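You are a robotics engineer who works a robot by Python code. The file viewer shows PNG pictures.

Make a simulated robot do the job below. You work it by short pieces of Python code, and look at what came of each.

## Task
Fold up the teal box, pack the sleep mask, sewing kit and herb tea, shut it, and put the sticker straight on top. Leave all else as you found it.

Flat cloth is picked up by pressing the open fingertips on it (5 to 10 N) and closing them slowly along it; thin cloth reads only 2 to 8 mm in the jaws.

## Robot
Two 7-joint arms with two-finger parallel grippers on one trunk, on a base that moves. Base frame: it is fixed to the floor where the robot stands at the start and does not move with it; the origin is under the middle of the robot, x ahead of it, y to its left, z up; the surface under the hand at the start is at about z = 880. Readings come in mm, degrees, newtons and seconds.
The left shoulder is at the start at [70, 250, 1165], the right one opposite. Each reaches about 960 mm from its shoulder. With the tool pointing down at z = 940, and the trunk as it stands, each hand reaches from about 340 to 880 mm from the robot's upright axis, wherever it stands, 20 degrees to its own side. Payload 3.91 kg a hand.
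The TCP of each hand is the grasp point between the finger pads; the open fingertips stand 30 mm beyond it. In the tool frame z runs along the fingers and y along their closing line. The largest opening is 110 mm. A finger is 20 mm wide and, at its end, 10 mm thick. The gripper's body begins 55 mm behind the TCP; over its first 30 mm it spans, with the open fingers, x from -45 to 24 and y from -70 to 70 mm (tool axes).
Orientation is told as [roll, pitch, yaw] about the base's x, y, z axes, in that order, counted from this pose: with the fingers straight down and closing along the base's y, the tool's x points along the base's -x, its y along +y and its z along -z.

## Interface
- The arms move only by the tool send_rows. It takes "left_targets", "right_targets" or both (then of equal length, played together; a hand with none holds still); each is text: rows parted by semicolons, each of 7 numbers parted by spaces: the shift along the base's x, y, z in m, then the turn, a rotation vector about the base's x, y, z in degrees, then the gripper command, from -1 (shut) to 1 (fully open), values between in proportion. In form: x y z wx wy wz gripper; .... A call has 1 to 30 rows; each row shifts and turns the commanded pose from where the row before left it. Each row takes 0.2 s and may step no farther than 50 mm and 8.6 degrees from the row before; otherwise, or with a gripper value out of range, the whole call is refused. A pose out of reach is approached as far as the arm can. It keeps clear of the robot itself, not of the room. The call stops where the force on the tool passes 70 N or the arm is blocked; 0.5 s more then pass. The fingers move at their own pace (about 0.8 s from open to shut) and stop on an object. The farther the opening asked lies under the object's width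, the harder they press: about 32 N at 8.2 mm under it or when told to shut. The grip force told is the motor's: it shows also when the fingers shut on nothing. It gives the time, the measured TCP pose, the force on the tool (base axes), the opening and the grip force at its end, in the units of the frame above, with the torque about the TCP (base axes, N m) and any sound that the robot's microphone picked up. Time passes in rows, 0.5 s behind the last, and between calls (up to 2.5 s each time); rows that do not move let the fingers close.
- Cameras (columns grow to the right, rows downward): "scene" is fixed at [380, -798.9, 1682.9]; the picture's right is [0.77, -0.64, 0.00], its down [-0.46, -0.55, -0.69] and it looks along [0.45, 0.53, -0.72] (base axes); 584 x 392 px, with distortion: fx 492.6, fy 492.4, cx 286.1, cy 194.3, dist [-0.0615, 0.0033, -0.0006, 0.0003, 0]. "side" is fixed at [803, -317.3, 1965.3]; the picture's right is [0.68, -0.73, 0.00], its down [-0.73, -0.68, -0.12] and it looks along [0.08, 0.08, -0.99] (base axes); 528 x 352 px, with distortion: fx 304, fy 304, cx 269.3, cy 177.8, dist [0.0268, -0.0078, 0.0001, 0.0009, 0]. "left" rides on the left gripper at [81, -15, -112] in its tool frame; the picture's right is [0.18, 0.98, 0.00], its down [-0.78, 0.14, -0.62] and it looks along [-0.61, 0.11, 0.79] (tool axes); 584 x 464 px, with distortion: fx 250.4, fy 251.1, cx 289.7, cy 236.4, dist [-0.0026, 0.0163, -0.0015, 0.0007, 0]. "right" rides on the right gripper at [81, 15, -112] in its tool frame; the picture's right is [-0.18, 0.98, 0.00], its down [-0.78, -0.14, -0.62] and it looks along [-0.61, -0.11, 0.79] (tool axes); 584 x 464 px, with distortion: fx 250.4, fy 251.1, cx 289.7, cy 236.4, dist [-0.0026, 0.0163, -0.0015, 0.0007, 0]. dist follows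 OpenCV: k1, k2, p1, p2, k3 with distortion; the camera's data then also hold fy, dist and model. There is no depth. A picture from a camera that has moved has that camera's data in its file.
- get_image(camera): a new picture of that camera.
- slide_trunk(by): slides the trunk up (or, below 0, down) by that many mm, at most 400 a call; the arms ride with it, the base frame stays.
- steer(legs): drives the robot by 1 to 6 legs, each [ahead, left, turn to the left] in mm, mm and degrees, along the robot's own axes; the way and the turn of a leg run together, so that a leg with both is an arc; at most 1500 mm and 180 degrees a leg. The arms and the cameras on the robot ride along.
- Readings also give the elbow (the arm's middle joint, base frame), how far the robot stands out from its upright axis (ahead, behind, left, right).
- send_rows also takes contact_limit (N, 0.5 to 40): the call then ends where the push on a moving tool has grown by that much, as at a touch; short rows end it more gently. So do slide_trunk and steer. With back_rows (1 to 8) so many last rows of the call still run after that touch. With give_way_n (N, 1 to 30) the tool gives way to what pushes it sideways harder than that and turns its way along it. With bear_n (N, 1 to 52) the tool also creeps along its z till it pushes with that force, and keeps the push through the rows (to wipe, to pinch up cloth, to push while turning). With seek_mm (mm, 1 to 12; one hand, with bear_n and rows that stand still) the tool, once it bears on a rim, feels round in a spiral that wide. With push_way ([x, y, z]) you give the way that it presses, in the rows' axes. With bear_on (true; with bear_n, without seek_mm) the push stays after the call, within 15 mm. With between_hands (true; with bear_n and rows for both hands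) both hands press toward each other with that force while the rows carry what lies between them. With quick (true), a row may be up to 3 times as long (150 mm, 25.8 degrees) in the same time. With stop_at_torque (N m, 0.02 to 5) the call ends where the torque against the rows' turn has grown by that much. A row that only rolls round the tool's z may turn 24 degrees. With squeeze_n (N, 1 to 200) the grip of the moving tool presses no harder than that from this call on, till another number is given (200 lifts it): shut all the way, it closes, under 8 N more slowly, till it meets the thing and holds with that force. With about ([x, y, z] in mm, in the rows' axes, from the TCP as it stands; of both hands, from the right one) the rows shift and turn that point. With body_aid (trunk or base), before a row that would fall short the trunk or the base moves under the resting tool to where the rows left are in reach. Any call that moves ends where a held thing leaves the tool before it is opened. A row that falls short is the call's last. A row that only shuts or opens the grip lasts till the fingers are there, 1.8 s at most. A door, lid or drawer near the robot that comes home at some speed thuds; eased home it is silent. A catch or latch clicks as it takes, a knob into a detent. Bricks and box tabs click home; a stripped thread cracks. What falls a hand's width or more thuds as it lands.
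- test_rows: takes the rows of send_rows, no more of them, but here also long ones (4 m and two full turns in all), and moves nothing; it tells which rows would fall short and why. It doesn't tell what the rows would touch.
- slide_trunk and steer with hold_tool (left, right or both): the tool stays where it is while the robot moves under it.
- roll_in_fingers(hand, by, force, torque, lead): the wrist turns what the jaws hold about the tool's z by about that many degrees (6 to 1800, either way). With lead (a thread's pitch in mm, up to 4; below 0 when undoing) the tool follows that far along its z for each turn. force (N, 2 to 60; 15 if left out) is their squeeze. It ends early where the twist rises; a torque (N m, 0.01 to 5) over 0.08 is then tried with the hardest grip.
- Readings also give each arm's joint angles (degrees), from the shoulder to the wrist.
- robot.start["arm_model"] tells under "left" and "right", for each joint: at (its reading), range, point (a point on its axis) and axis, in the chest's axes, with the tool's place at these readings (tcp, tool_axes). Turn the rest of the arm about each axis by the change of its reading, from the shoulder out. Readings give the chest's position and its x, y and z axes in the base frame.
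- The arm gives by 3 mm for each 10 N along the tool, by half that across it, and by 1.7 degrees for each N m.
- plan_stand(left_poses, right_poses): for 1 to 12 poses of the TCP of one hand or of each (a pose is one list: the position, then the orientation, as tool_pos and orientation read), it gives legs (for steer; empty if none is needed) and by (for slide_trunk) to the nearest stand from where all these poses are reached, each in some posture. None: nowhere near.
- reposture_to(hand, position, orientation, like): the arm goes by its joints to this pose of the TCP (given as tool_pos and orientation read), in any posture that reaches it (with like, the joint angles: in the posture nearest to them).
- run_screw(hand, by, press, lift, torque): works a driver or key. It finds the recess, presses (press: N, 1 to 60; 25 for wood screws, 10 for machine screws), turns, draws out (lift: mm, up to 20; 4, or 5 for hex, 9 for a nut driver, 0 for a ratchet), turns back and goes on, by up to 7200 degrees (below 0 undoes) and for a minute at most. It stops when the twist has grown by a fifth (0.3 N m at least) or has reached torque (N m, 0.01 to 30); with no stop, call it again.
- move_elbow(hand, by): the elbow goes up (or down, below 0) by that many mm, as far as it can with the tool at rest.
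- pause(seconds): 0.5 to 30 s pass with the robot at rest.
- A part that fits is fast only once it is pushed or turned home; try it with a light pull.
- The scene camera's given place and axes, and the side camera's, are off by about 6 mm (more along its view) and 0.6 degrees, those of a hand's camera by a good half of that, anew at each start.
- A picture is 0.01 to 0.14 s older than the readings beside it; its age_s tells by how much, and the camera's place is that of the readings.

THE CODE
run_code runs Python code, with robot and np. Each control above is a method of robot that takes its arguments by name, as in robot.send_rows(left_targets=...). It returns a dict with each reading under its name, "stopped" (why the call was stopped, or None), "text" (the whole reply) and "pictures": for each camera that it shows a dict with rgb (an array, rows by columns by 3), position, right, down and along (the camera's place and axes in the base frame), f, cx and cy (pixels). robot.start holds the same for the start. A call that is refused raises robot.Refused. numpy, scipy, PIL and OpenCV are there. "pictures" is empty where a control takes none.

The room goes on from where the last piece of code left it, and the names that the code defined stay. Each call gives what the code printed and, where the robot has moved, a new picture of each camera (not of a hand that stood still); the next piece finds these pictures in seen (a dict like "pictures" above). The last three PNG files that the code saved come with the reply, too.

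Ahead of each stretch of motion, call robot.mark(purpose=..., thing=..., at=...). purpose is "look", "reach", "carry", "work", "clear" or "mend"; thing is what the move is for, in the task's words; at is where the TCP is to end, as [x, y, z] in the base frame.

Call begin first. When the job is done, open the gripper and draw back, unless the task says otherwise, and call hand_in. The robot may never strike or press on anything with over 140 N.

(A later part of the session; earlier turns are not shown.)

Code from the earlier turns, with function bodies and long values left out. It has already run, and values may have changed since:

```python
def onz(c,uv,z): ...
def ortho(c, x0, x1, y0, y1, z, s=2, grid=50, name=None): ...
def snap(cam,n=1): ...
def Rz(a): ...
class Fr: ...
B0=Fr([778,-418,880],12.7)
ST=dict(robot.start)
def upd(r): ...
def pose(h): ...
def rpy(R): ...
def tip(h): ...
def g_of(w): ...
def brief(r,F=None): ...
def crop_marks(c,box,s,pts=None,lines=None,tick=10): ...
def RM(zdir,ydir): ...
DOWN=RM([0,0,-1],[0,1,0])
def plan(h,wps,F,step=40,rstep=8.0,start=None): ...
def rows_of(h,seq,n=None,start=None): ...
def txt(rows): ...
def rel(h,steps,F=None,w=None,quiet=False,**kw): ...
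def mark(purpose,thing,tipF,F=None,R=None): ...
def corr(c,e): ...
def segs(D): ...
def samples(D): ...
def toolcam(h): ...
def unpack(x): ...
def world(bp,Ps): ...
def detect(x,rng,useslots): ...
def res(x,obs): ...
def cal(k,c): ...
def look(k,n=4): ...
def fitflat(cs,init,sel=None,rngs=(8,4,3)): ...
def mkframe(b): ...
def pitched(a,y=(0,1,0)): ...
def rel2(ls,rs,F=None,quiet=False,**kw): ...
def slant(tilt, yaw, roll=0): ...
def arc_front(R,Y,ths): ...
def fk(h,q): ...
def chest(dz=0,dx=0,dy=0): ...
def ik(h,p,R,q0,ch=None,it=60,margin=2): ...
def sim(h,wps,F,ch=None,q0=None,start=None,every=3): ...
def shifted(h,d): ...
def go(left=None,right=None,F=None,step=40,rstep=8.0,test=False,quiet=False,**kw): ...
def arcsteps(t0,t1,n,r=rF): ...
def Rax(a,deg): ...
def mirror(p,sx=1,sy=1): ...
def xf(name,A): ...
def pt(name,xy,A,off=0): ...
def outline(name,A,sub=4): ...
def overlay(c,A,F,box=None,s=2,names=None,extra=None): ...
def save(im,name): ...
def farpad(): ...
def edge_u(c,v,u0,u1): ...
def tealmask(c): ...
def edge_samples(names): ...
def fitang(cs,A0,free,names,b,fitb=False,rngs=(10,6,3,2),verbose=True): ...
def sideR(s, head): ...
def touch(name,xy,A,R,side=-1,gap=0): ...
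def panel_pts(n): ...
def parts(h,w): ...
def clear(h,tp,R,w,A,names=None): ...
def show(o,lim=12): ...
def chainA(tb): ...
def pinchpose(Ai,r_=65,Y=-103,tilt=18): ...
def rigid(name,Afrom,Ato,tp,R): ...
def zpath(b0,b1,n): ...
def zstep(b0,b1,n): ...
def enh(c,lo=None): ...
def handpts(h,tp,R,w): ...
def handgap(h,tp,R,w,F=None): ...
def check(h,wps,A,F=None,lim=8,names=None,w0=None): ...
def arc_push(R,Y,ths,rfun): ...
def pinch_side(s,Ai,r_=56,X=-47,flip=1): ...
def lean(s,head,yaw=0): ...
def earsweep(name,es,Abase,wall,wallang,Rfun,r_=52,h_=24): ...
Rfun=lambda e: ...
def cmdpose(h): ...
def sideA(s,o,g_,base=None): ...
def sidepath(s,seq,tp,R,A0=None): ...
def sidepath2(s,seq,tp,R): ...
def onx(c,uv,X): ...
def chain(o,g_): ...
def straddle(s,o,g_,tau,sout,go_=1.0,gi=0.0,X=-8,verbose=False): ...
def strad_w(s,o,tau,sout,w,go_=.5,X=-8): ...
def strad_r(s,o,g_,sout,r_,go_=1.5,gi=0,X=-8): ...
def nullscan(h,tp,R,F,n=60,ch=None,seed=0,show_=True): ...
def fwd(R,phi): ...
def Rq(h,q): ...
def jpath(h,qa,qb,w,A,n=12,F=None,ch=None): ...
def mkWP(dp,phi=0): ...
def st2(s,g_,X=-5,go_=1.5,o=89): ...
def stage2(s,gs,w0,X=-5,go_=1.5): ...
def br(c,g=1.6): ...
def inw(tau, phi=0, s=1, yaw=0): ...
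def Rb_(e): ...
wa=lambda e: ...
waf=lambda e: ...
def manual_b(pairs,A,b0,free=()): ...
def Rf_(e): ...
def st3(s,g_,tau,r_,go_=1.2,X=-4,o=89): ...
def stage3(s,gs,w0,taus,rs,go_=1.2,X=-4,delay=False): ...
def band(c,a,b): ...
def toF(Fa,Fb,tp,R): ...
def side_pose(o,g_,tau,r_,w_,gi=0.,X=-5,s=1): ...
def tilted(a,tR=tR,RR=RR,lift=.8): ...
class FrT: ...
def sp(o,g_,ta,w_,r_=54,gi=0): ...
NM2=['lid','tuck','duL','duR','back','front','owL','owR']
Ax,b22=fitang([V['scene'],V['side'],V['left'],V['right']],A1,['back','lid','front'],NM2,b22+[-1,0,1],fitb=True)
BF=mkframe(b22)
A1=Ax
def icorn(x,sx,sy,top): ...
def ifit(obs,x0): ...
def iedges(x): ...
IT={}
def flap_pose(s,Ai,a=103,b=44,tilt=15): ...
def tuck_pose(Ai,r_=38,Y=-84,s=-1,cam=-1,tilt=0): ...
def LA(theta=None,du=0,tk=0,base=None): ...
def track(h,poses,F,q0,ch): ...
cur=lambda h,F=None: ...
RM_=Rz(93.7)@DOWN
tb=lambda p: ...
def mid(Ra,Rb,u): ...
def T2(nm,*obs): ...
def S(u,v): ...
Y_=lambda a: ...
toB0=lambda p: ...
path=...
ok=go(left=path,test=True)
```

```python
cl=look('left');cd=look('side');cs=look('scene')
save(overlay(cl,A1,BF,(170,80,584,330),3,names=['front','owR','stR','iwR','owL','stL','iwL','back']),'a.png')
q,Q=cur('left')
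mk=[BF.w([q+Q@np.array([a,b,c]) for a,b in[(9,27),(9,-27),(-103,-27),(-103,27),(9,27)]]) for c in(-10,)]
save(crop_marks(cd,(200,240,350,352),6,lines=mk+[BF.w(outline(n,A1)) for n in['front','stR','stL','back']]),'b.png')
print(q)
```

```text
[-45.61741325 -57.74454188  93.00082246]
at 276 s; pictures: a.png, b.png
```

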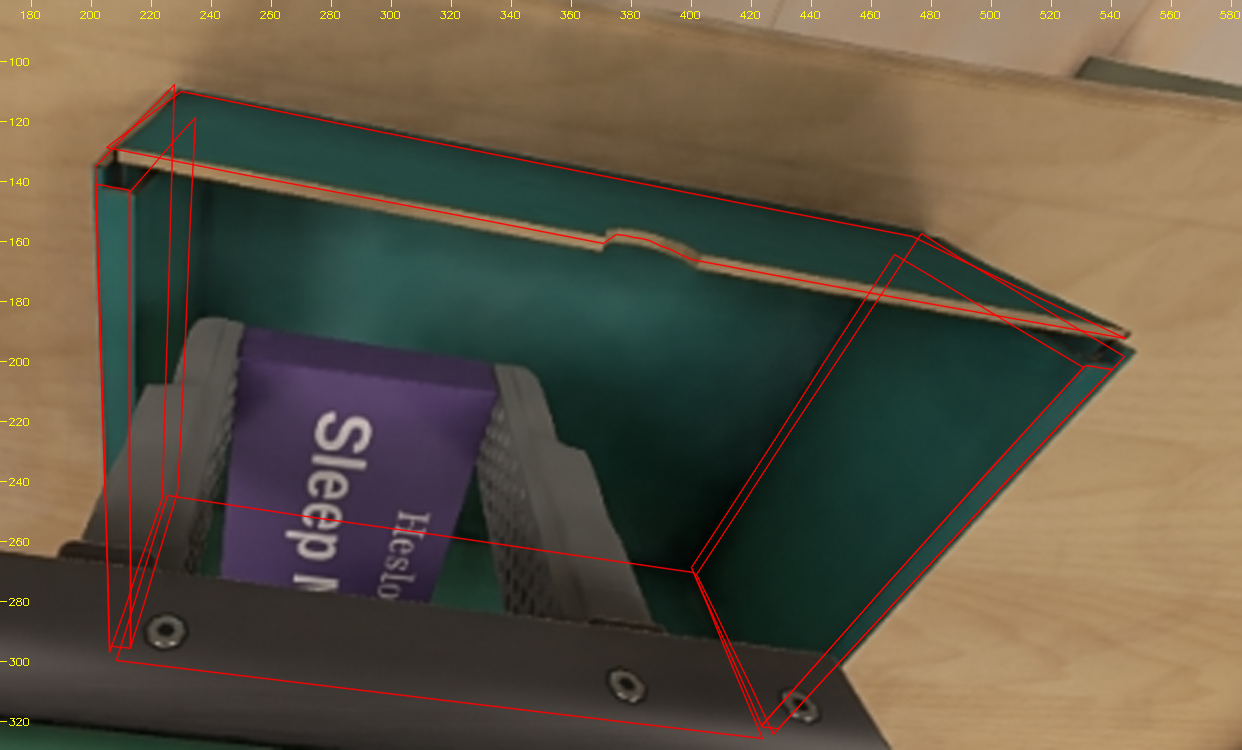

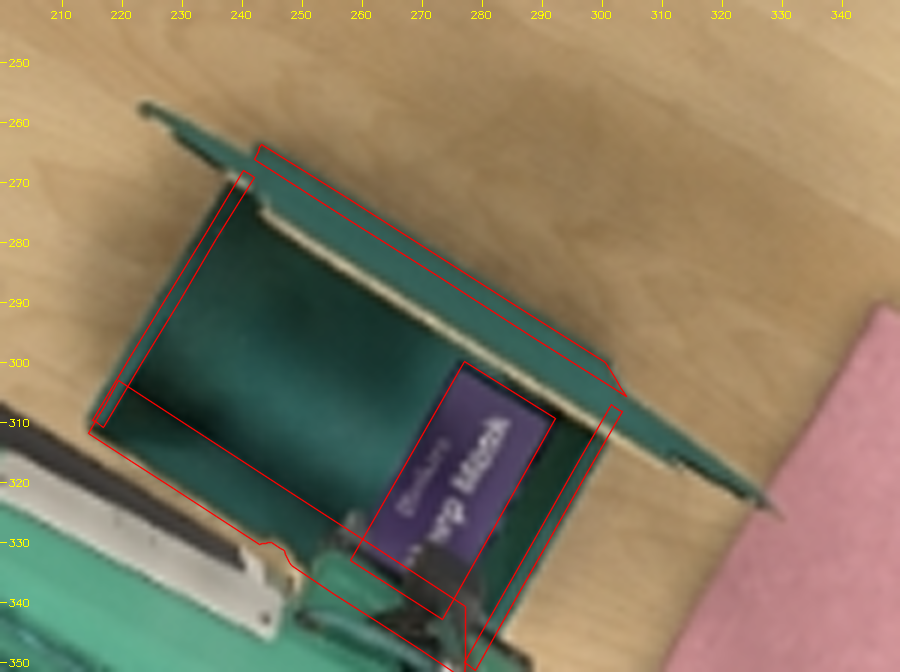

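```python
r=go(left=[([-43,-55,60],DOWN,None,20),([-43,-55,18],DOWN,None,21)],F=BF)
if not r['stopped']: r=go(left=[([-43,-55,2.5],DOWN,None,4)],F=BF,contact_limit=2.5)
```

```text
t 277.7 stopped: None
  left tip [-42.  -55.6  18.5] z-axis [ 0.    0.01 -1.  ] y-axis [0.   1.   0.01] F [-0.3 -0.6  0.3] w 53.6 gf 17.5 q [68, -6, -92, 76, 68, -85, 82] elb [-115.  309.  281.]
  right tip [  60.5 -289.2  215.4] z-axis [-0.01 -0.   -1.  ] y-axis [ 1.    0.   -0.01] F [ 0.6 -0.1 -0.4] w 34.6 gf 0.1 q [65, 58, -54, 95, -102, 106, -57] elb [-252. -463.  345.]
  | left joints allow a turn about the tool's z of: [250.0, -110.0]
  | robot x, y, heading: [2.3, -495.3, 12.4]
  | stops so far: 3, the hardest at 73 N
t 279.5 stopped: stopped in row 5 (left hand): the force on the tool changed by as much as was asked; the commanded pose now lies on the row's line, as far along as the tool got
  left tip [-43.4 -54.8   3.2] z-axis [-0.01  0.01 -1.  ] y-axis [-0.    1.    0.01] F [-0.6 -1.4  0.9] w 53.6 gf 18.7 q [66, -6, -92, 74, 67, -84, 81] elb [-123.  310.  270.]
  right tip [  60.4 -289.2  215.3] z-axis [-0.01 -0.   -1.  ] y-axis [ 1.    0.   -0.01] F [0.2 0.3 0.9] w 34.6 gf 0.0 q [65, 58, -54, 95, -102, 106, -57] elb [-252. -463.  345.]
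  | left joints allow a turn about the tool's z of: [250.0, -110.0]
  | robot x, y, heading: [2.3, -495.3, 12.4]
  | stops so far: 3, the hardest at 73 N
  | stopped in row 5 (left hand): the force on the tool changed by as much as was asked; the commanded pose now lies on the row's line, as far along as the tool got
at 279 s; pictures: scene, left, side
```

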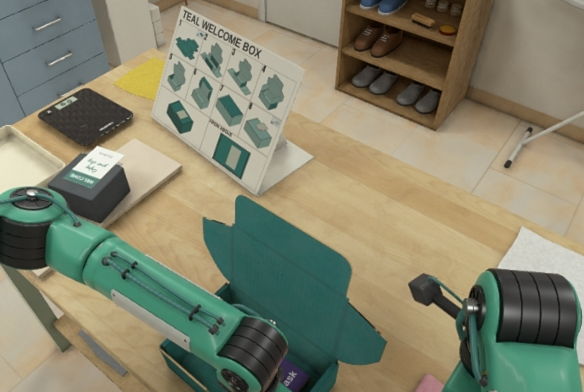

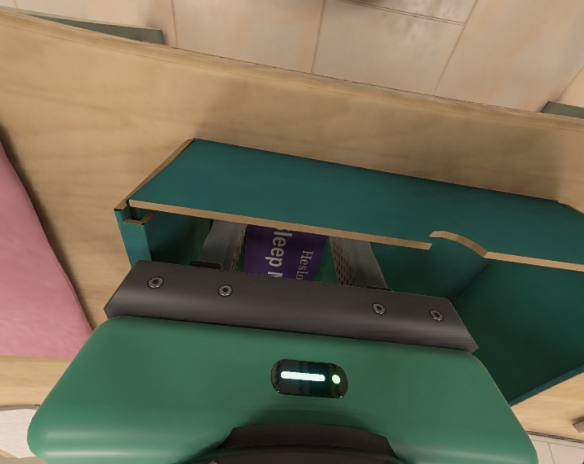

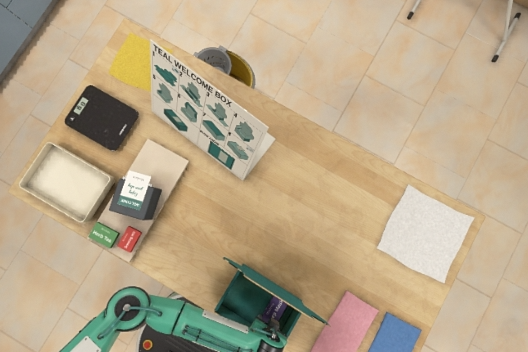

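```python
mark('clear','sleep mask',[-43,-55,105],BF,DOWN)
r=rel('left',[(0,0,0)],w=62,quiet=True);print(r['stopped'],r.get('heard'),ST['left_width'])
r=go(left=[([-43,-55,30],DOWN,62,14),([-43,-55,102],DOWN,62)],F=BF,quiet=True);print(r['stopped'],r.get('heard'))
RK=Y_(92.9)
mark('reach','sewing kit',[-265,462,17],B0,RK)
path=[([-280,-40,122],Y_(6),88),([-280,180,128],Y_(48),88),([-268,400,105],Y_(86),88),([-265.3,458,62],RK,88,25)]
if go(left=path,test=True): r=go(left=path)
cl=look('left')
save(crop_marks(cl,(150,80,450,300),4,lines=iedges(IT['kit'])+iedges(IT['tea'])),'a.png')
```

```text
None None 62.3
None None
17 rows: every row is in reach
t 286.4 stopped: None
  left tip [-266.6  458.5   63.4] z-axis [-0. -0. -1.] y-axis [-1.   -0.05  0.  ] F [-0.4 -0.4 -0.2] w 88.5 gf 0.0 q [57, 66, -73, 111, 73, -83, 138] elb [-545.  704.  339.]
  right tip [-176.8 -318.3  214.5] z-axis [-0.01 -0.   -1.  ] y-axis [ 1.   -0.03 -0.01] F [ 0.3  0.3 -0.9] w 34.6 gf 0.0 q [65, 58, -54, 95, -102, 106, -58] elb [-498. -486.  346.]
  | left joints allow a turn about the tool's z of: [310.0, -30.0]
  | robot x, y, heading: [2.3, -495.3, 12.4]
  | stops so far: 3, the hardest at 73 N
at 286 s; pictures: scene, left, side, a.png
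```

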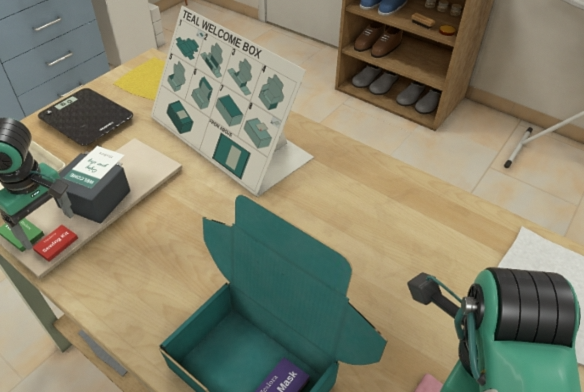

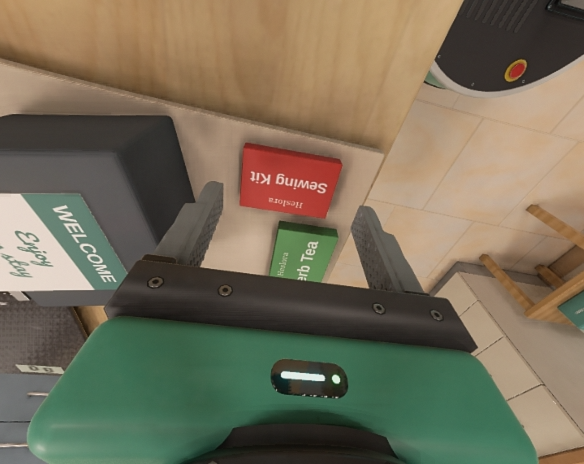

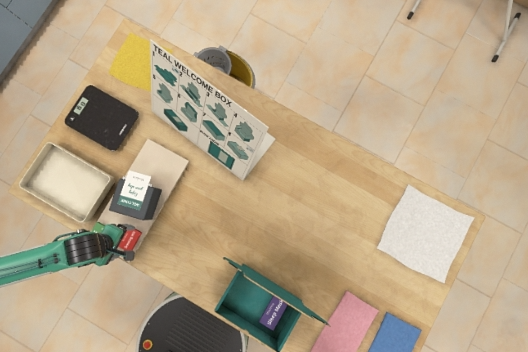

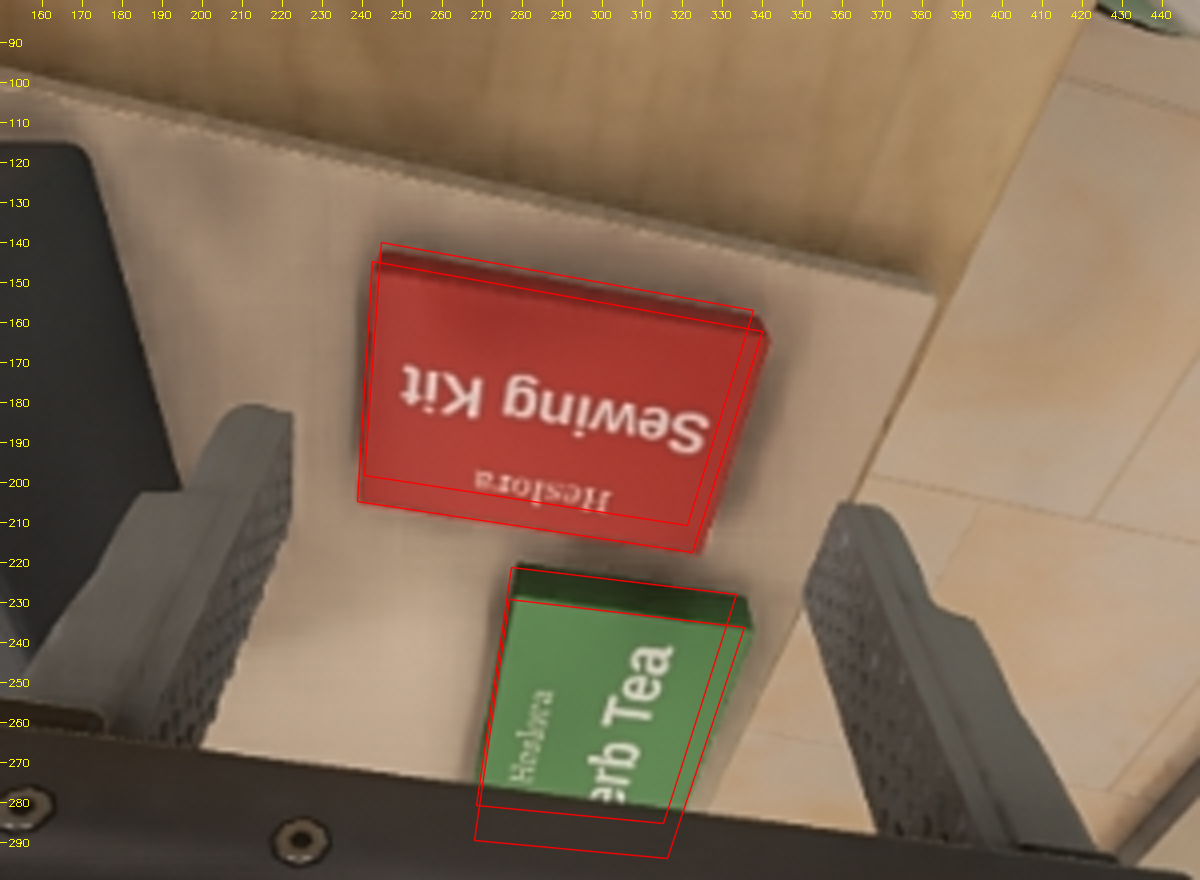

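```python
r=go(left=[([-265.7,462,30],RK,88,17),([-265.7,462,17],RK,88,7)],quiet=True);print(r['stopped'],r.get('heard'),cur('left',B0)[0],r['left_wrist_force'])
if not r['stopped'] and np.linalg.norm(r['left_wrist_force'])<4:
    r=rel('left',[(0,0,0)],w=0,squeeze_n=18)
    zk=cur('left',B0)[0][2]
    if 66<ST['left_width']<78:
        RP=Y_(90+b22[2])
        mark('carry','sewing kit',[0,3,4.5],BF,Y_(90))
        path=[([-266,460,32],RK,None,15),([-268,420,85],RK,None),([-268,250,122],Y_(91),None),([-256,90,122],RP,None),(toB0([-6,8,108]),RP,None),(toB0([-4,3,92]),RP,None,20)]
        if go(left=path,test=True): r=go(left=path)
```

```text
None None [-264.64659435  460.41107453   17.20045692] [-0.1, -0.9, 0.2]
t 289.0 stopped: None
  left tip [-265.1  460.8   17.7] z-axis [-0.  0. -1.] y-axis [-1.   -0.05  0.  ] F [-0.2  0.  -0.5] w 73.0 gf 18.3 q [54, 64, -74, 108, 70, -79, 136] elb [-542.  696.  322.]
  right tip [-176.8 -318.4  214.5] z-axis [-0.01 -0.   -1.  ] y-axis [ 1.   -0.03 -0.01] F [ 1.1  0.2 -0.1] w 34.6 gf 0.0 q [65, 58, -54, 95, -102, 106, -58] elb [-498. -486.  346.]
  | left joints allow a turn about the tool's z of: [310.0, -40.0]
  | robot x, y, heading: [2.3, -495.3, 12.4]
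  | stops so far: 3, the hardest at 73 N
17 rows: every row is in reach
t 292.9 stopped: None
  left tip [-232.7  -27.2   91.1] z-axis [ 0. -0. -1.] y-axis [-1.    0.03 -0.  ] F [0.6 0.1 0.2] w 72.9 gf 17.8 q [68, 1, -80, 82, 66, -96, 167] elb [-328.  332.  284.]
  right tip [-176.6 -318.6  214.5] z-axis [-0.01  0.   -1.  ] y-axis [ 1.   -0.03 -0.01] F [0.5 0.9 0.2] w 34.6 gf 0.0 q [65, 58, -54, 95, -102, 106, -57] elb [-497. -484.  342.]
  | left joints allow a turn about the tool's z of: [340.0, -20.0]
  | robot x, y, heading: [2.3, -495.3, 12.4]
  | stops so far: 3, the hardest at 73 N
at 293 s; pictures: scene, left, side
```

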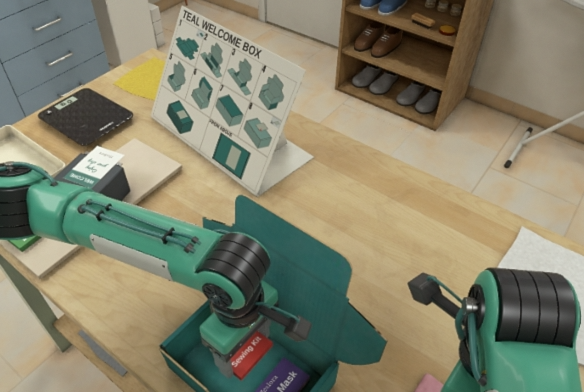

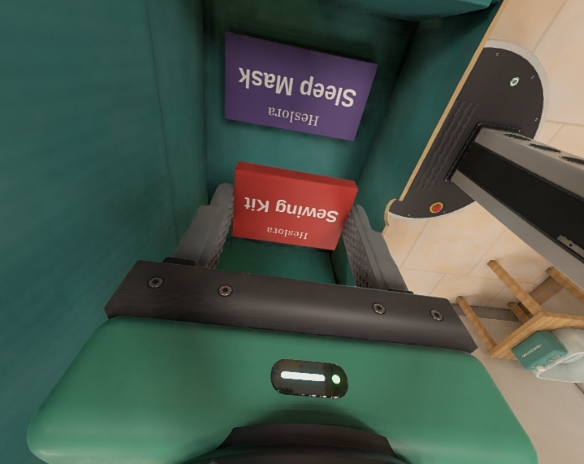

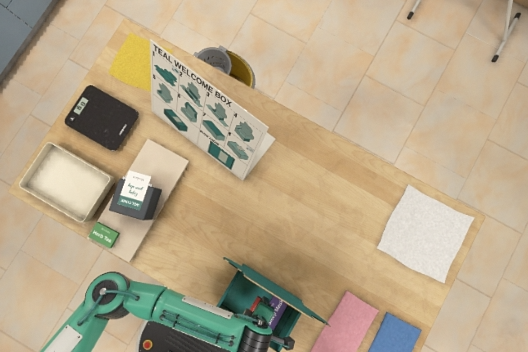

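```python
cl=look('left')
print('mask top',BF.l(onz(cl,[(225,33),(377,64),(355,141),(224,119)],880+15)).round(1))
q,Q=cur('left');print(q)
print('kit top',BF.l(onz(cl,[(235,169),(358,187),(334,250),(232,236)],880+q[2]+9)).round(1))
save(overlay(cl,A1,BF,(100,0,584,330),2,names=['front','owR','stR','iwR','back','lid']),'a.png')
```

```text
mask top [[ 56.2 -78.9  15. ]
 [-52.1 -81.7  15. ]
 [-55.1 -27.6  15. ]
 [ 55.7 -24.5  15. ]]
[-3.6765767   2.7778317  91.10036554]
kit top [[ 31.8 -22.2 100.1]
 [-40.2 -24.4 100.1]
 [-40.5  25.3 100.1]
 [ 31.4  26.2 100.1]]
at 293 s; pictures: a.png
```

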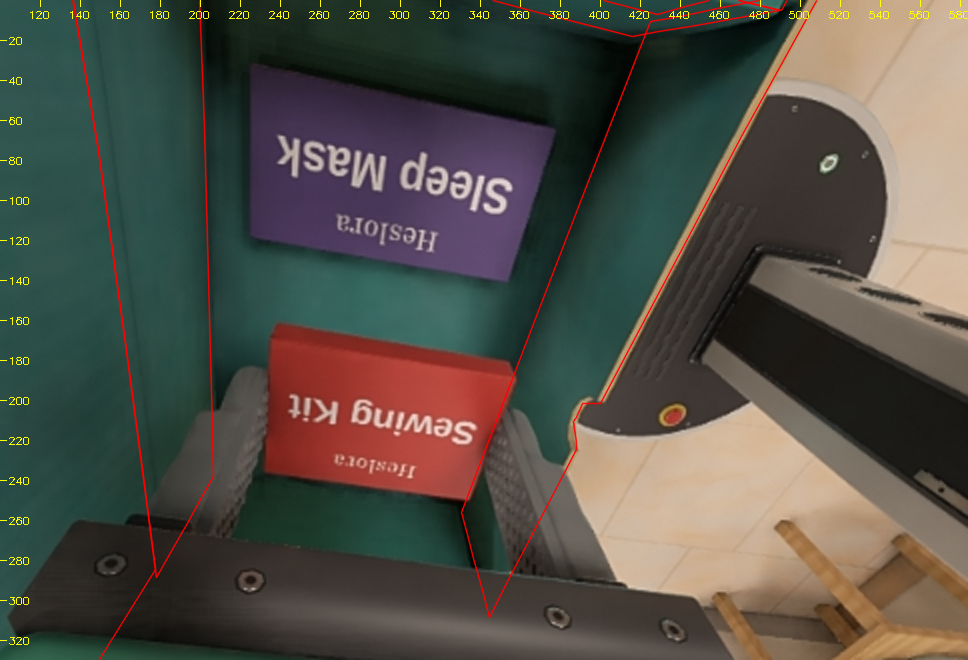

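```python
mark('carry','sewing kit',[-1,9,4.5],BF,Y_(90))
r=go(left=[([-2,9,60],Y_(90),None,20),([-1,9,16],Y_(90),None,22)],F=BF,quiet=True);print(r['stopped'],r.get('heard'),cur('left')[0],r['left_wrist_force'])
if not r['stopped']: r=go(left=[([-1,9,1.5],Y_(90),None,4)],F=BF,contact_limit=2.5)
zk2=cur('left')[0][2]
if zk2<8:
    mark('clear','sewing kit',[-1,9,105],BF,Y_(90))
    r=rel('left',[(0,0,0)],w=82,quiet=True);print(r['stopped'],r.get('heard'),ST['left_width'])
    r=go(left=[([-1,9,30],Y_(90),82,14),([-3,9,102],Y_(90),82)],F=BF,quiet=True);print(r['stopped'],r.get('heard'))
    RT=Y_(4.7)
    mark('reach','herb tea',[-297,545,17],B0,RT)
    path=[([-250,30,124],Y_(84),100),([-285,240,130],Y_(48),100),([-298,470,112],Y_(10),100),([-297.5,540,66],RT,100,30)]
    if go(left=path,test=True): r=go(left=path)
    cl=look('left')
    save(crop_marks(cl,(150,80,450,300),4,lines=iedges(IT['tea'])),'a.png')
```

```text
None None [-1.91479296 10.14989266 17.00004569] [0.2, -0.4, -0.8]
t 296.2 stopped: stopped in row 4 (left hand): the force on the tool changed by as much as was asked; the commanded pose now lies on the row's line, as far along as the tool got
  left tip [-0.2 10.7  5.6] z-axis [-0.  0. -1.] y-axis [-1.  0.  0.] F [ 1.1 -0.1  1.2] w 72.9 gf 17.7 q [62, 1, -84, 77, 62, -88, 163] elb [-129.  361.  246.]
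  right tip [  60.5 -288.4  214.9] z-axis [-0.01 -0.   -1.  ] y-axis [ 1.    0.   -0.01] F [ 0.1  0.8 -0.5] w 34.6 gf 0.1 q [65, 58, -54, 95, -102, 106, -57] elb [-258. -461.  342.]
  | left joints allow a turn about the tool's z of: [340.0, -10.0]
  | robot x, y, heading: [2.3, -495.3, 12.4]
  | stops so far: 3, the hardest at 73 N
  | stopped in row 4 (left hand): the force on the tool changed by as much as was asked; the commanded pose now lies on the row's line, as far along as the tool got
None None 82.4
None None
17 rows: every row is in reach
t 302.6 stopped: None
  left tip [-293.2  537.9   65.6] z-axis [ 0. -0. -1.] y-axis [-0.07  1.   -0.  ] F [ 0.9  1.1 -0.2] w 100.4 gf 0.1 q [62, 77, -80, 111, 78, -76, 40] elb [-600.  730.  383.]
  right tip [-176.8 -319.   214.3] z-axis [-0.01 -0.   -1.  ] y-axis [ 1.   -0.03 -0.01] F [-0.6  1.   0.3] w 34.6 gf 0.0 q [65, 58, -54, 95, -102, 105, -58] elb [-500. -483.  342.]
  | left joints allow a turn about the tool's z of: [210.0, -130.0]
  | robot x, y, heading: [2.3, -495.3, 12.4]
  | stops so far: 3, the hardest at 73 N
at 303 s; pictures: scene, left, side, a.png
```

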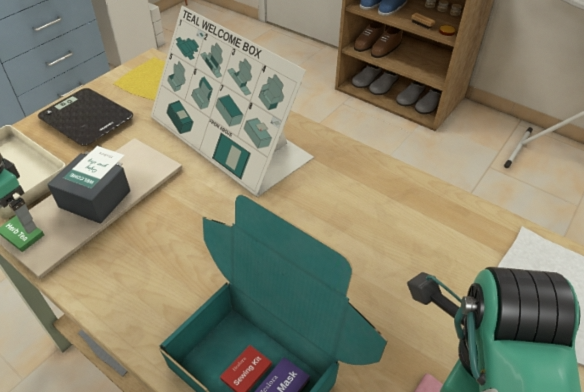

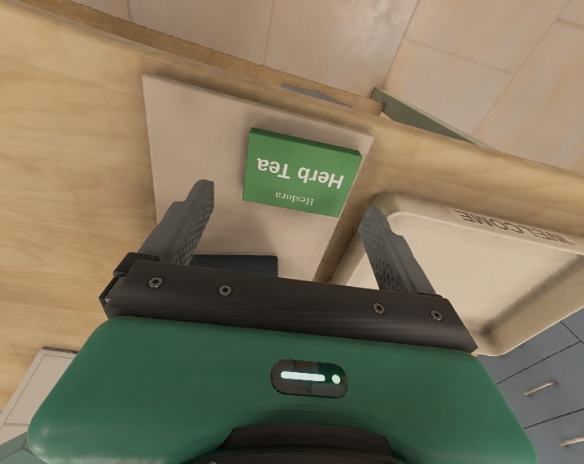

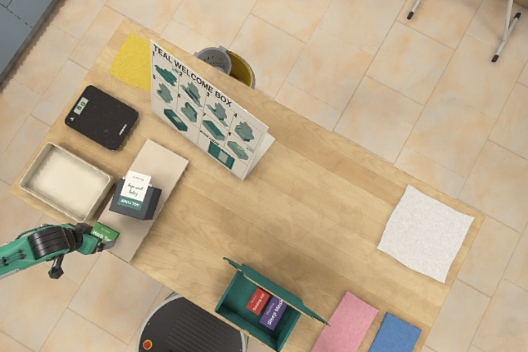

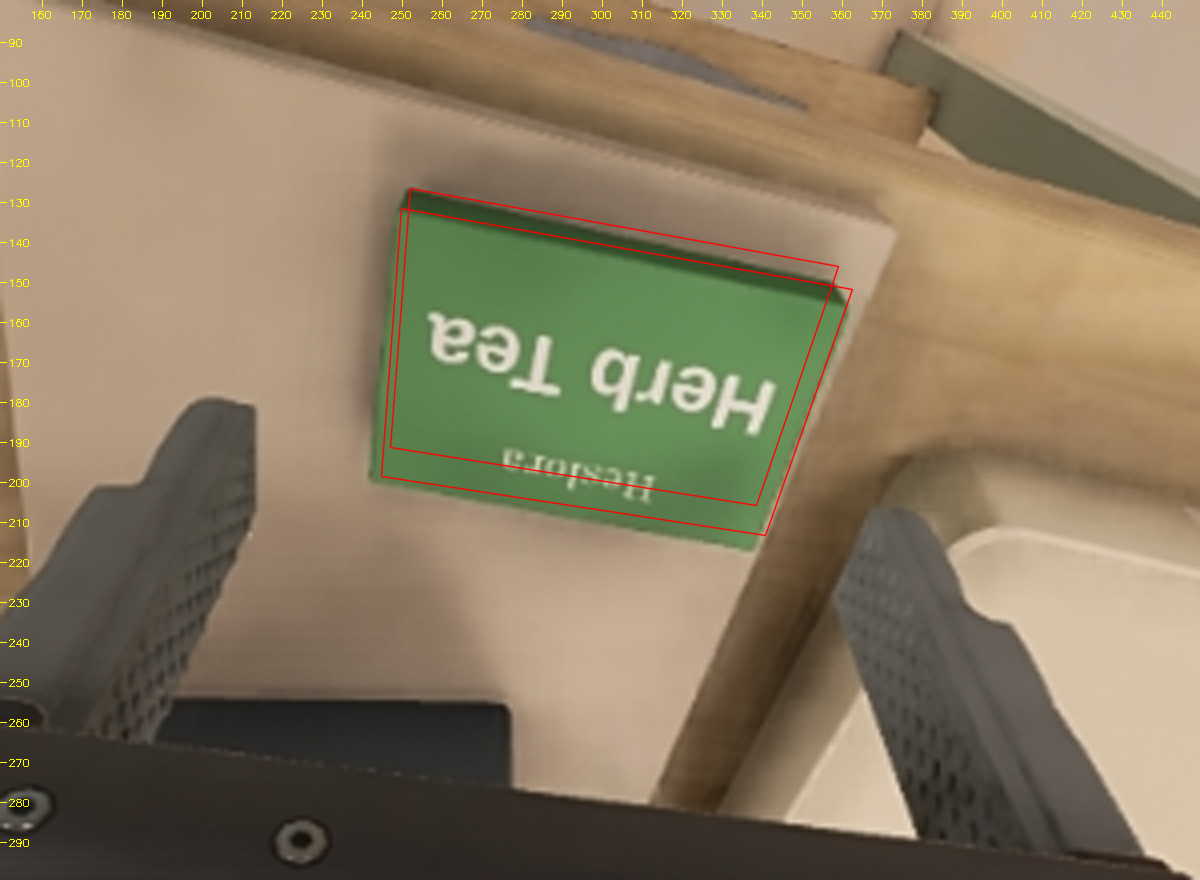

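```python
P=B0.l(onz(cl,[(249,131),(361.5,155),(338,217),(242,199.5)],880+28));print(P.round(1),P.mean(0).round(1))
d=(P[1]-P[0])+(P[2]-P[3]);print(np.degrees(np.arctan2(d[1],d[0]))-90)
for z in(25,35,45): print('tray rim',z,B0.l(onz(cl,[(369,203),(380,193),(329,282)],880+z)).round(1).tolist())
cd=look('side');cs=look('scene')
print('tray side',[B0.l(onz(cd,[(80,222),(112,182)],880+z)).round().tolist() for z in(25,40)])
save(crop_marks(cd,(10,130,150,270),6),'a.png')
```

```text
[[-321.9  501.    28. ]
 [-326.1  583.6   28. ]
 [-270.8  586.9   28. ]
 [-266.8  503.7   28. ]] [-296.4  543.8   28. ]
2.839820959539125
tray rim 25 [[-289.0, 608.2, 25.0], [-299.9, 612.8, 25.0], [-187.1, 609.6, 25.0]]
tray rim 35 [[-293.7, 603.3, 35.0], [-304.1, 607.6, 35.0], [-197.4, 604.6, 35.0]]
tray rim 45 [[-298.5, 598.4, 45.0], [-308.3, 602.5, 45.0], [-207.7, 599.6, 45.0]]
tray side [[[-300.0, 635.0, 25.0], [-132.0, 616.0, 25.0]], [[-295.0, 627.0, 40.0], [-129.0, 609.0, 40.0]]]
at 303 s; pictures: a.png
```

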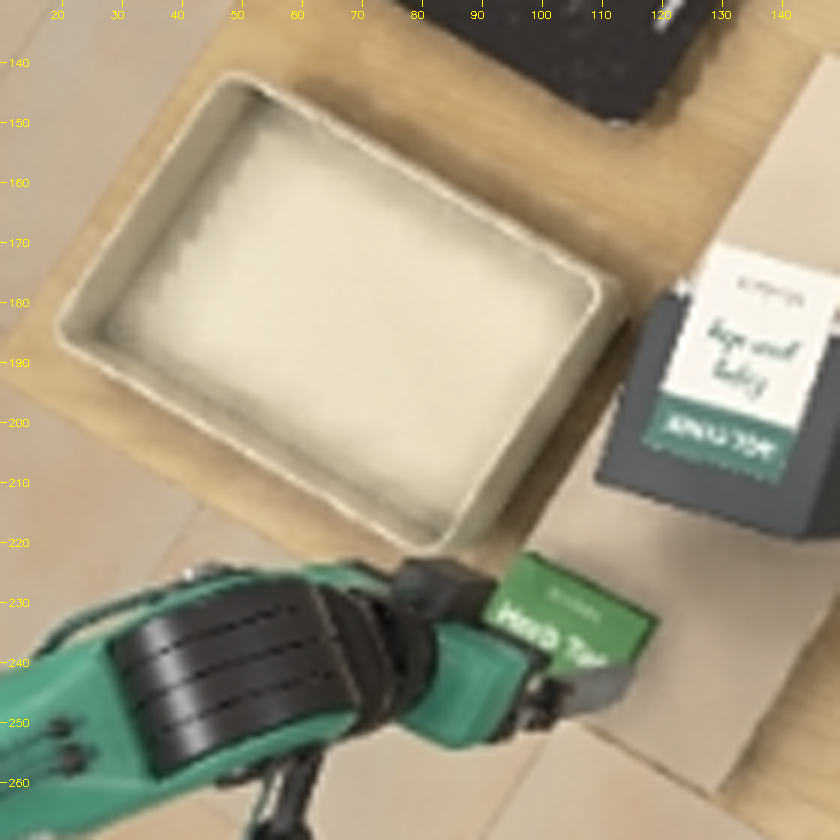

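```python
rim=T2('rim corner',(cl,(390,214)),(cd,(83,220.8)))
print(B0.l(onz(cl,[(369,203),(380,193),(329,282)],880)).round(1).tolist(), B0.l(onz(cl,[(387,217)],880+rim[2])).round(1), B0.l(onz(cd,[(85,218),(109.5,180)],880+rim[2])).round(1))
if rim[1]>615:
    RT=Y_(3.2)
    mark('reach','herb tea',[-297,543.5,18],B0,RT)
    r=go(left=[([-297,543,45],RT,95,11),([-297,543.5,18],RT,95,7)],contact_limit=5)
```

```text
rim corner [-288.6  624.1   34.9] [0.6 0.6]
[[-277.0, 620.6, 0.0], [-289.5, 625.8, 0.0], [-161.4, 622.1, 0.0]] [[-285.2  623.8   34.9]] [[-277.3  622.9   34.9]
 [-128.5  622.7   34.9]]
t 305.0 stopped: None
  left tip [-299.6  543.5   18.4] z-axis [-0.01 -0.   -1.  ] y-axis [-0.06  1.   -0.  ] F [-0.7 -0.   0.4] w 95.0 gf 0.1 q [57, 75, -81, 108, 75, -71, 38] elb [-595.  729.  370.]
  right tip [-176.8 -319.   214.2] z-axis [-0.01 -0.   -1.  ] y-axis [ 1.   -0.03 -0.01] F [ 0.5  0.1 -0.1] w 34.6 gf 0.1 q [65, 58, -54, 95, -102, 105, -58] elb [-500. -483.  342.]
  | left joints allow a turn about the tool's z of: [210.0, -130.0]
  | robot x, y, heading: [2.3, -495.3, 12.4]
  | stops so far: 3, the hardest at 73 N
at 305 s; pictures: scene, left, side
```

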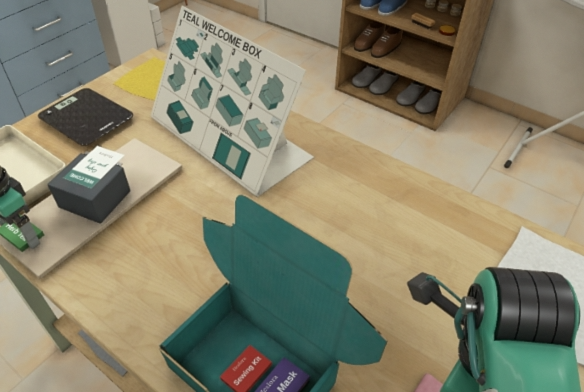

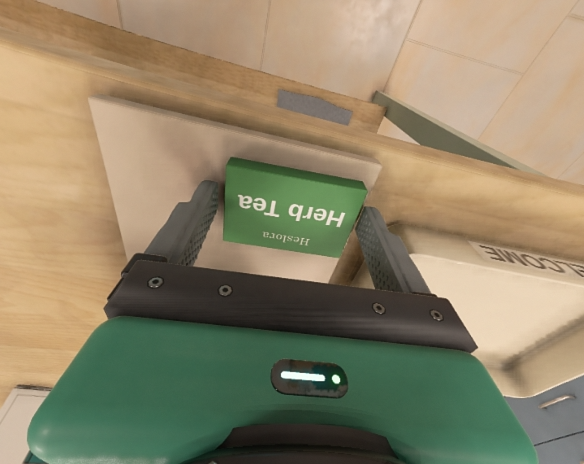

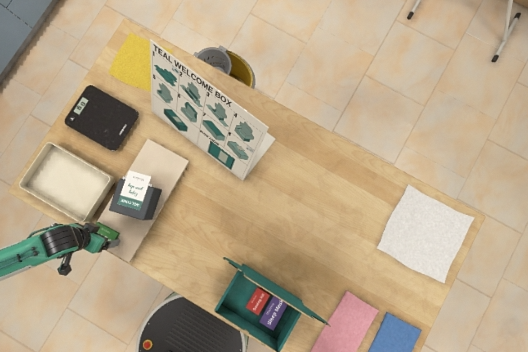

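```python
r=rel('left',[(0,0,0)],w=0,squeeze_n=18)
if 76<ST['left_width']<88:
    RP=Y_(-90+b22[2])
    mark('carry','herb tea',[-1,72,5],BF,Y_(-90))
    path=[([-299,541,34],RT,None,16),([-302,505,90],Y_(-3),None),([-295,360,122],Y_(-40),None),([-265,170,122],Y_(-85),None),(toB0([-6,80,108]),RP,None),(toB0([-3,71,92]),RP,None,20)]
    track('left',[cur('left',B0)]+[(np.array(p[0],float),p[1]) for p in path],B0,ST['left_joint angles'],chest())
    if go(left=path,test=True): r=go(left=path)
    cl=look('left');q,Q=cur('left');print(q)
    save(overlay(cl,A1,BF,(50,0,584,330),2,names=['front','owL','stL','iwL','back','lid']),'a.png')
```

```text
t 305.8 stopped: None
  left tip [-298.5  544.4   19.1] z-axis [ 0. -0. -1.] y-axis [-0.06  1.   -0.  ] F [-0.7  0.6 -0.6] w 83.5 gf 11.1 q [57, 75, -81, 108, 75, -70, 38] elb [-598.  729.  370.]
  right tip [-176.8 -319.1  214.2] z-axis [-0.01 -0.   -1.  ] y-axis [ 1.   -0.03 -0.01] F [ 0.3  0.2 -0.6] w 34.6 gf 0.1 q [65, 58, -54, 95, -102, 105, -58] elb [-500. -483.  342.]
  | left joints allow a turn about the tool's z of: [210.0, -130.0]
  | robot x, y, heading: [2.3, -495.3, 12.4]
  | stops so far: 3, the hardest at 73 N
  [-299.  544.   19.] [ 0. -0. -1.] [ 57  75 -81 107  74 -71  38] err 0 elb [-594.  729.  367.]
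  [-299.  541.   34.] [ 0.  0. -1.] [ 58  75 -81 109  75 -72  39] err 0 elb [-596.  730.  371.]
  [-302.  505.   90.] [ 0.  0. -1.] [ 63  75 -78 115  77 -80  38] err 0 elb [-589.  729.  379.]
  [-295.  360.  122.] [ 0.  0. -1.] [ 68  58 -79 120  76 -89  22] err 0 elb [-487.  677.  352.]
  [-265.  170.  122.] [ 0.  0. -1.] [ 73  30 -84 109  76 -92  -7] err 0 elb [-359.  528.  332.]
  [-233.   50.  108.] [ 0.  0. -1.] [ 74  12 -86  91  74 -91 -13] err 0 elb [-322.  410.  325.]
  [-230.   41.   92.] [ 0.  0. -1.] [ 73  11 -87  89  73 -90 -13] err 0 elb [-323.  400.  318.]
19 rows: every row is in reach
t 310.5 stopped: None
  left tip [-230.5   41.8   90.5] z-axis [-0.  0. -1.] y-axis [ 1.   -0.03 -0.  ] F [ 0.2 -0.9 -0.2] w 83.2 gf 18.1 q [74, 12, -87, 91, 74, -90, -12] elb [-327.  404.  321.]
  right tip [-177.5 -320.2  214.6] z-axis [-0.01  0.   -1.  ] y-axis [ 1.   -0.03 -0.01] F [0.2 0.3 0.2] w 34.6 gf 0.0 q [65, 58, -54, 95, -102, 106, -57] elb [-500. -486.  343.]
  | left joints allow a turn about the tool's z of: [160.0, -200.0]
  | robot x, y, heading: [2.3, -495.3, 12.4]
  | stops so far: 3, the hardest at 73 N
[-3.50592017 71.7807658  90.50004569]
at 311 s; pictures: scene, left, side, a.png
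```

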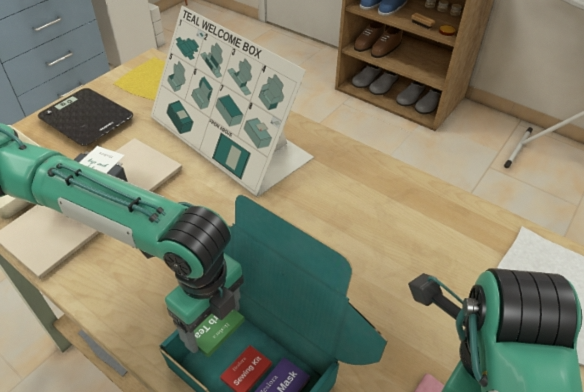

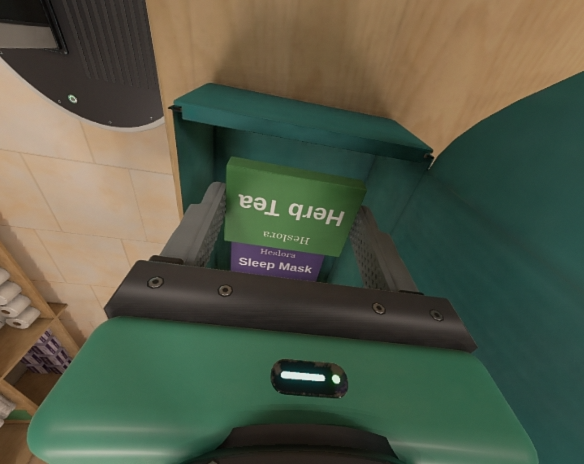

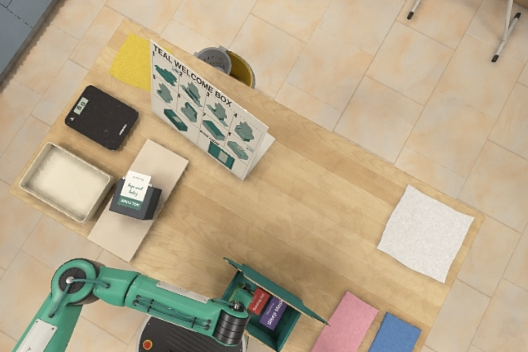

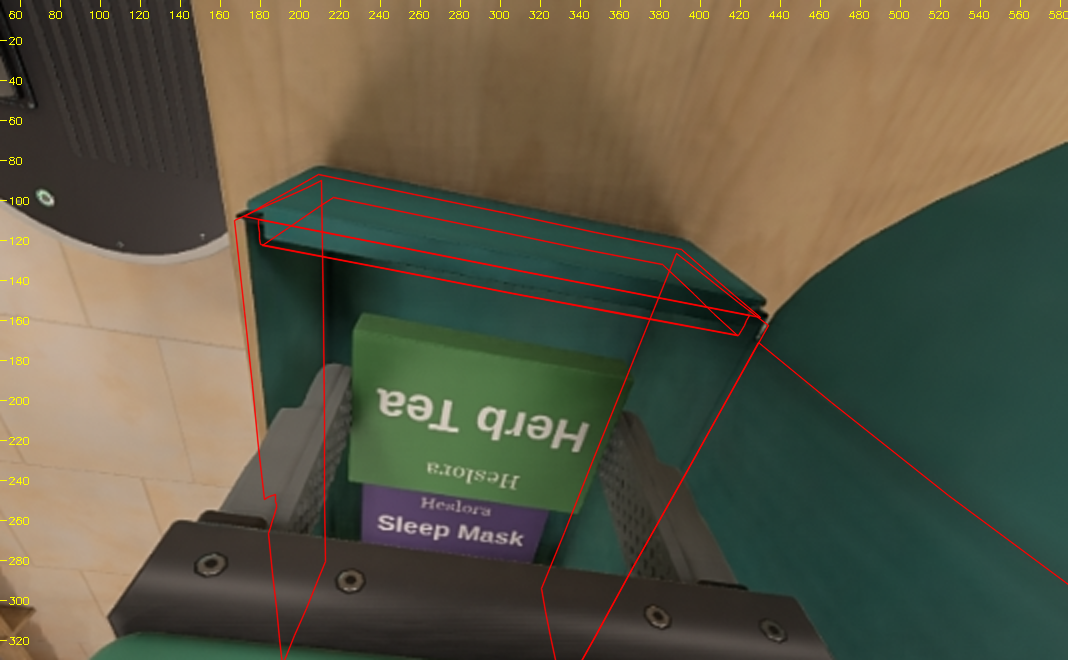

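```python
r=go(left=[([-1,72.5,60],Y_(-90),None,20),([0,72.5,17],Y_(-90),None,22)],F=BF,quiet=True);print(r['stopped'],r.get('heard'),cur('left')[0],r['left_wrist_force'])
if not r['stopped']: r=go(left=[([0,72.5,2],Y_(-90),None,4)],F=BF,contact_limit=2.5)
zk2=cur('left')[0][2]
if zk2<9:
    mark('clear','herb tea',[-3,72,105],BF,Y_(-90))
    r=rel('left',[(0,0,0)],w=92,quiet=True);print(r['stopped'],r.get('heard'),ST['left_width'])
    r=go(left=[([0,72.5,32],Y_(-90),92,14),([-3,72.5,105],Y_(-90),92)],F=BF)
```

```text
None None [ 2.07797883 72.73474269 17.50004569] [0.2, -0.3, 0.2]
t 313.2 stopped: stopped in row 4 (left hand): the force on the tool changed by as much as was asked; the commanded pose now lies on the row's line, as far along as the tool got
  left tip [ 0.1 71.4  7.3] z-axis [-0. -0. -1.] y-axis [ 1.  0. -0.] F [-0.5  0.5  0.1] w 83.2 gf 17.8 q [68, 10, -91, 85, 69, -83, -15] elb [-119.  422.  284.]
  right tip [  60.4 -288.4  214.5] z-axis [-0.01 -0.   -1.  ] y-axis [ 1.    0.   -0.01] F [-0.2 -1.5  0.3] w 34.6 gf 0.1 q [65, 58, -54, 95, -102, 106, -57] elb [-259. -461.  346.]
  | left joints allow a turn about the tool's z of: [160.0, -220.0]
  | robot x, y, heading: [2.3, -495.3, 12.4]
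  | stops so far: 3, the hardest at 73 N
  | stopped in row 4 (left hand): the force on the tool changed by as much as was asked; the commanded pose now lies on the row's line, as far along as the tool got
None None 92.0
t 315.1 stopped: None
  left tip [ -2.7  73.4 106.5] z-axis [ 0.  0. -1.] y-axis [1. 0. 0.] F [0.2 0.4 0. ] w 92.0 gf 0.1 q [74, 12, -86, 92, 74, -92, -12] elb [-106.  430.  325.]
  right tip [  60.7 -288.5  214.4] z-axis [-0.01 -0.   -1.  ] y-axis [ 1.    0.   -0.01] F [ 0.4  0.2 -0.1] w 34.6 gf 0.2 q [65, 58, -54, 95, -102, 106, -57] elb [-259. -461.  346.]
  | left joints allow a turn about the tool's z of: [160.0, -200.0]
  | robot x, y, heading: [2.3, -495.3, 12.4]
  | stops so far: 3, the hardest at 73 N
at 315 s; pictures: scene, left, side
```

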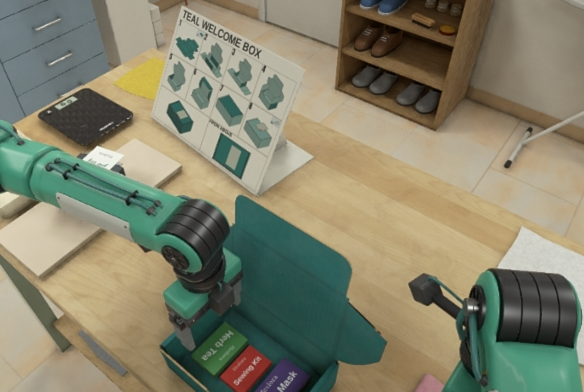

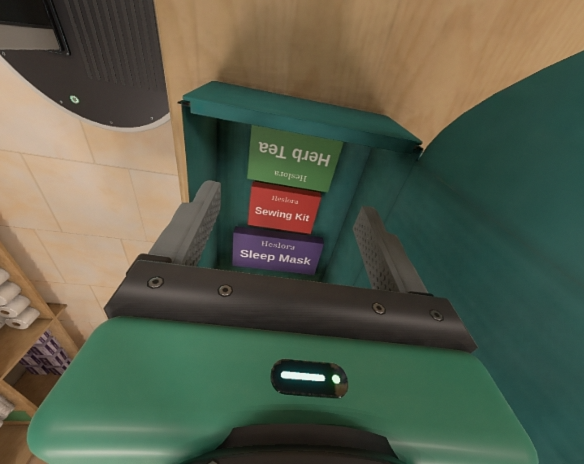

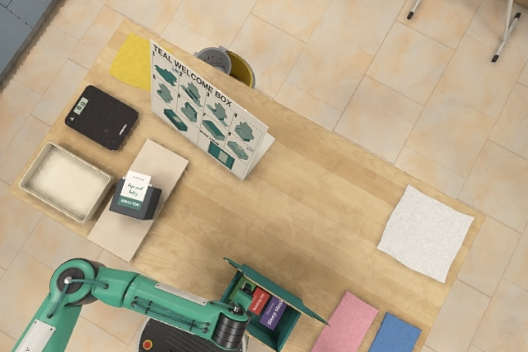

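```python
cl=look('left');cs=look('scene');cd=look('side');cr=look('right')
A2,b23=fitang([cs,cd,cl],A1,['back','lid','front','tuck','duL','duR'],NM2,b22,fitb=True)
BFn=mkframe(b23)
save(overlay(cs,A2,BFn,(140,170,400,392),4,names=NM2+['stL','stR']),'a.png')
save(overlay(cl,A2,BFn,None,2,names=NM2+['stL','stR']),'b.png')
save(overlay(cd,A2,BFn,(200,240,350,352),6,names=NM2+['stL','stR']),'c.png')
```

```text
{'back': 87.2, 'lid': -2.9, 'front': 88.2, 'tuck': -1.6, 'duL': -165.8, 'duR': -0.1} [-228.3  -29.4   -1.2] n 166 med 0.17
at 315 s; pictures: a.png, b.png, c.png
```

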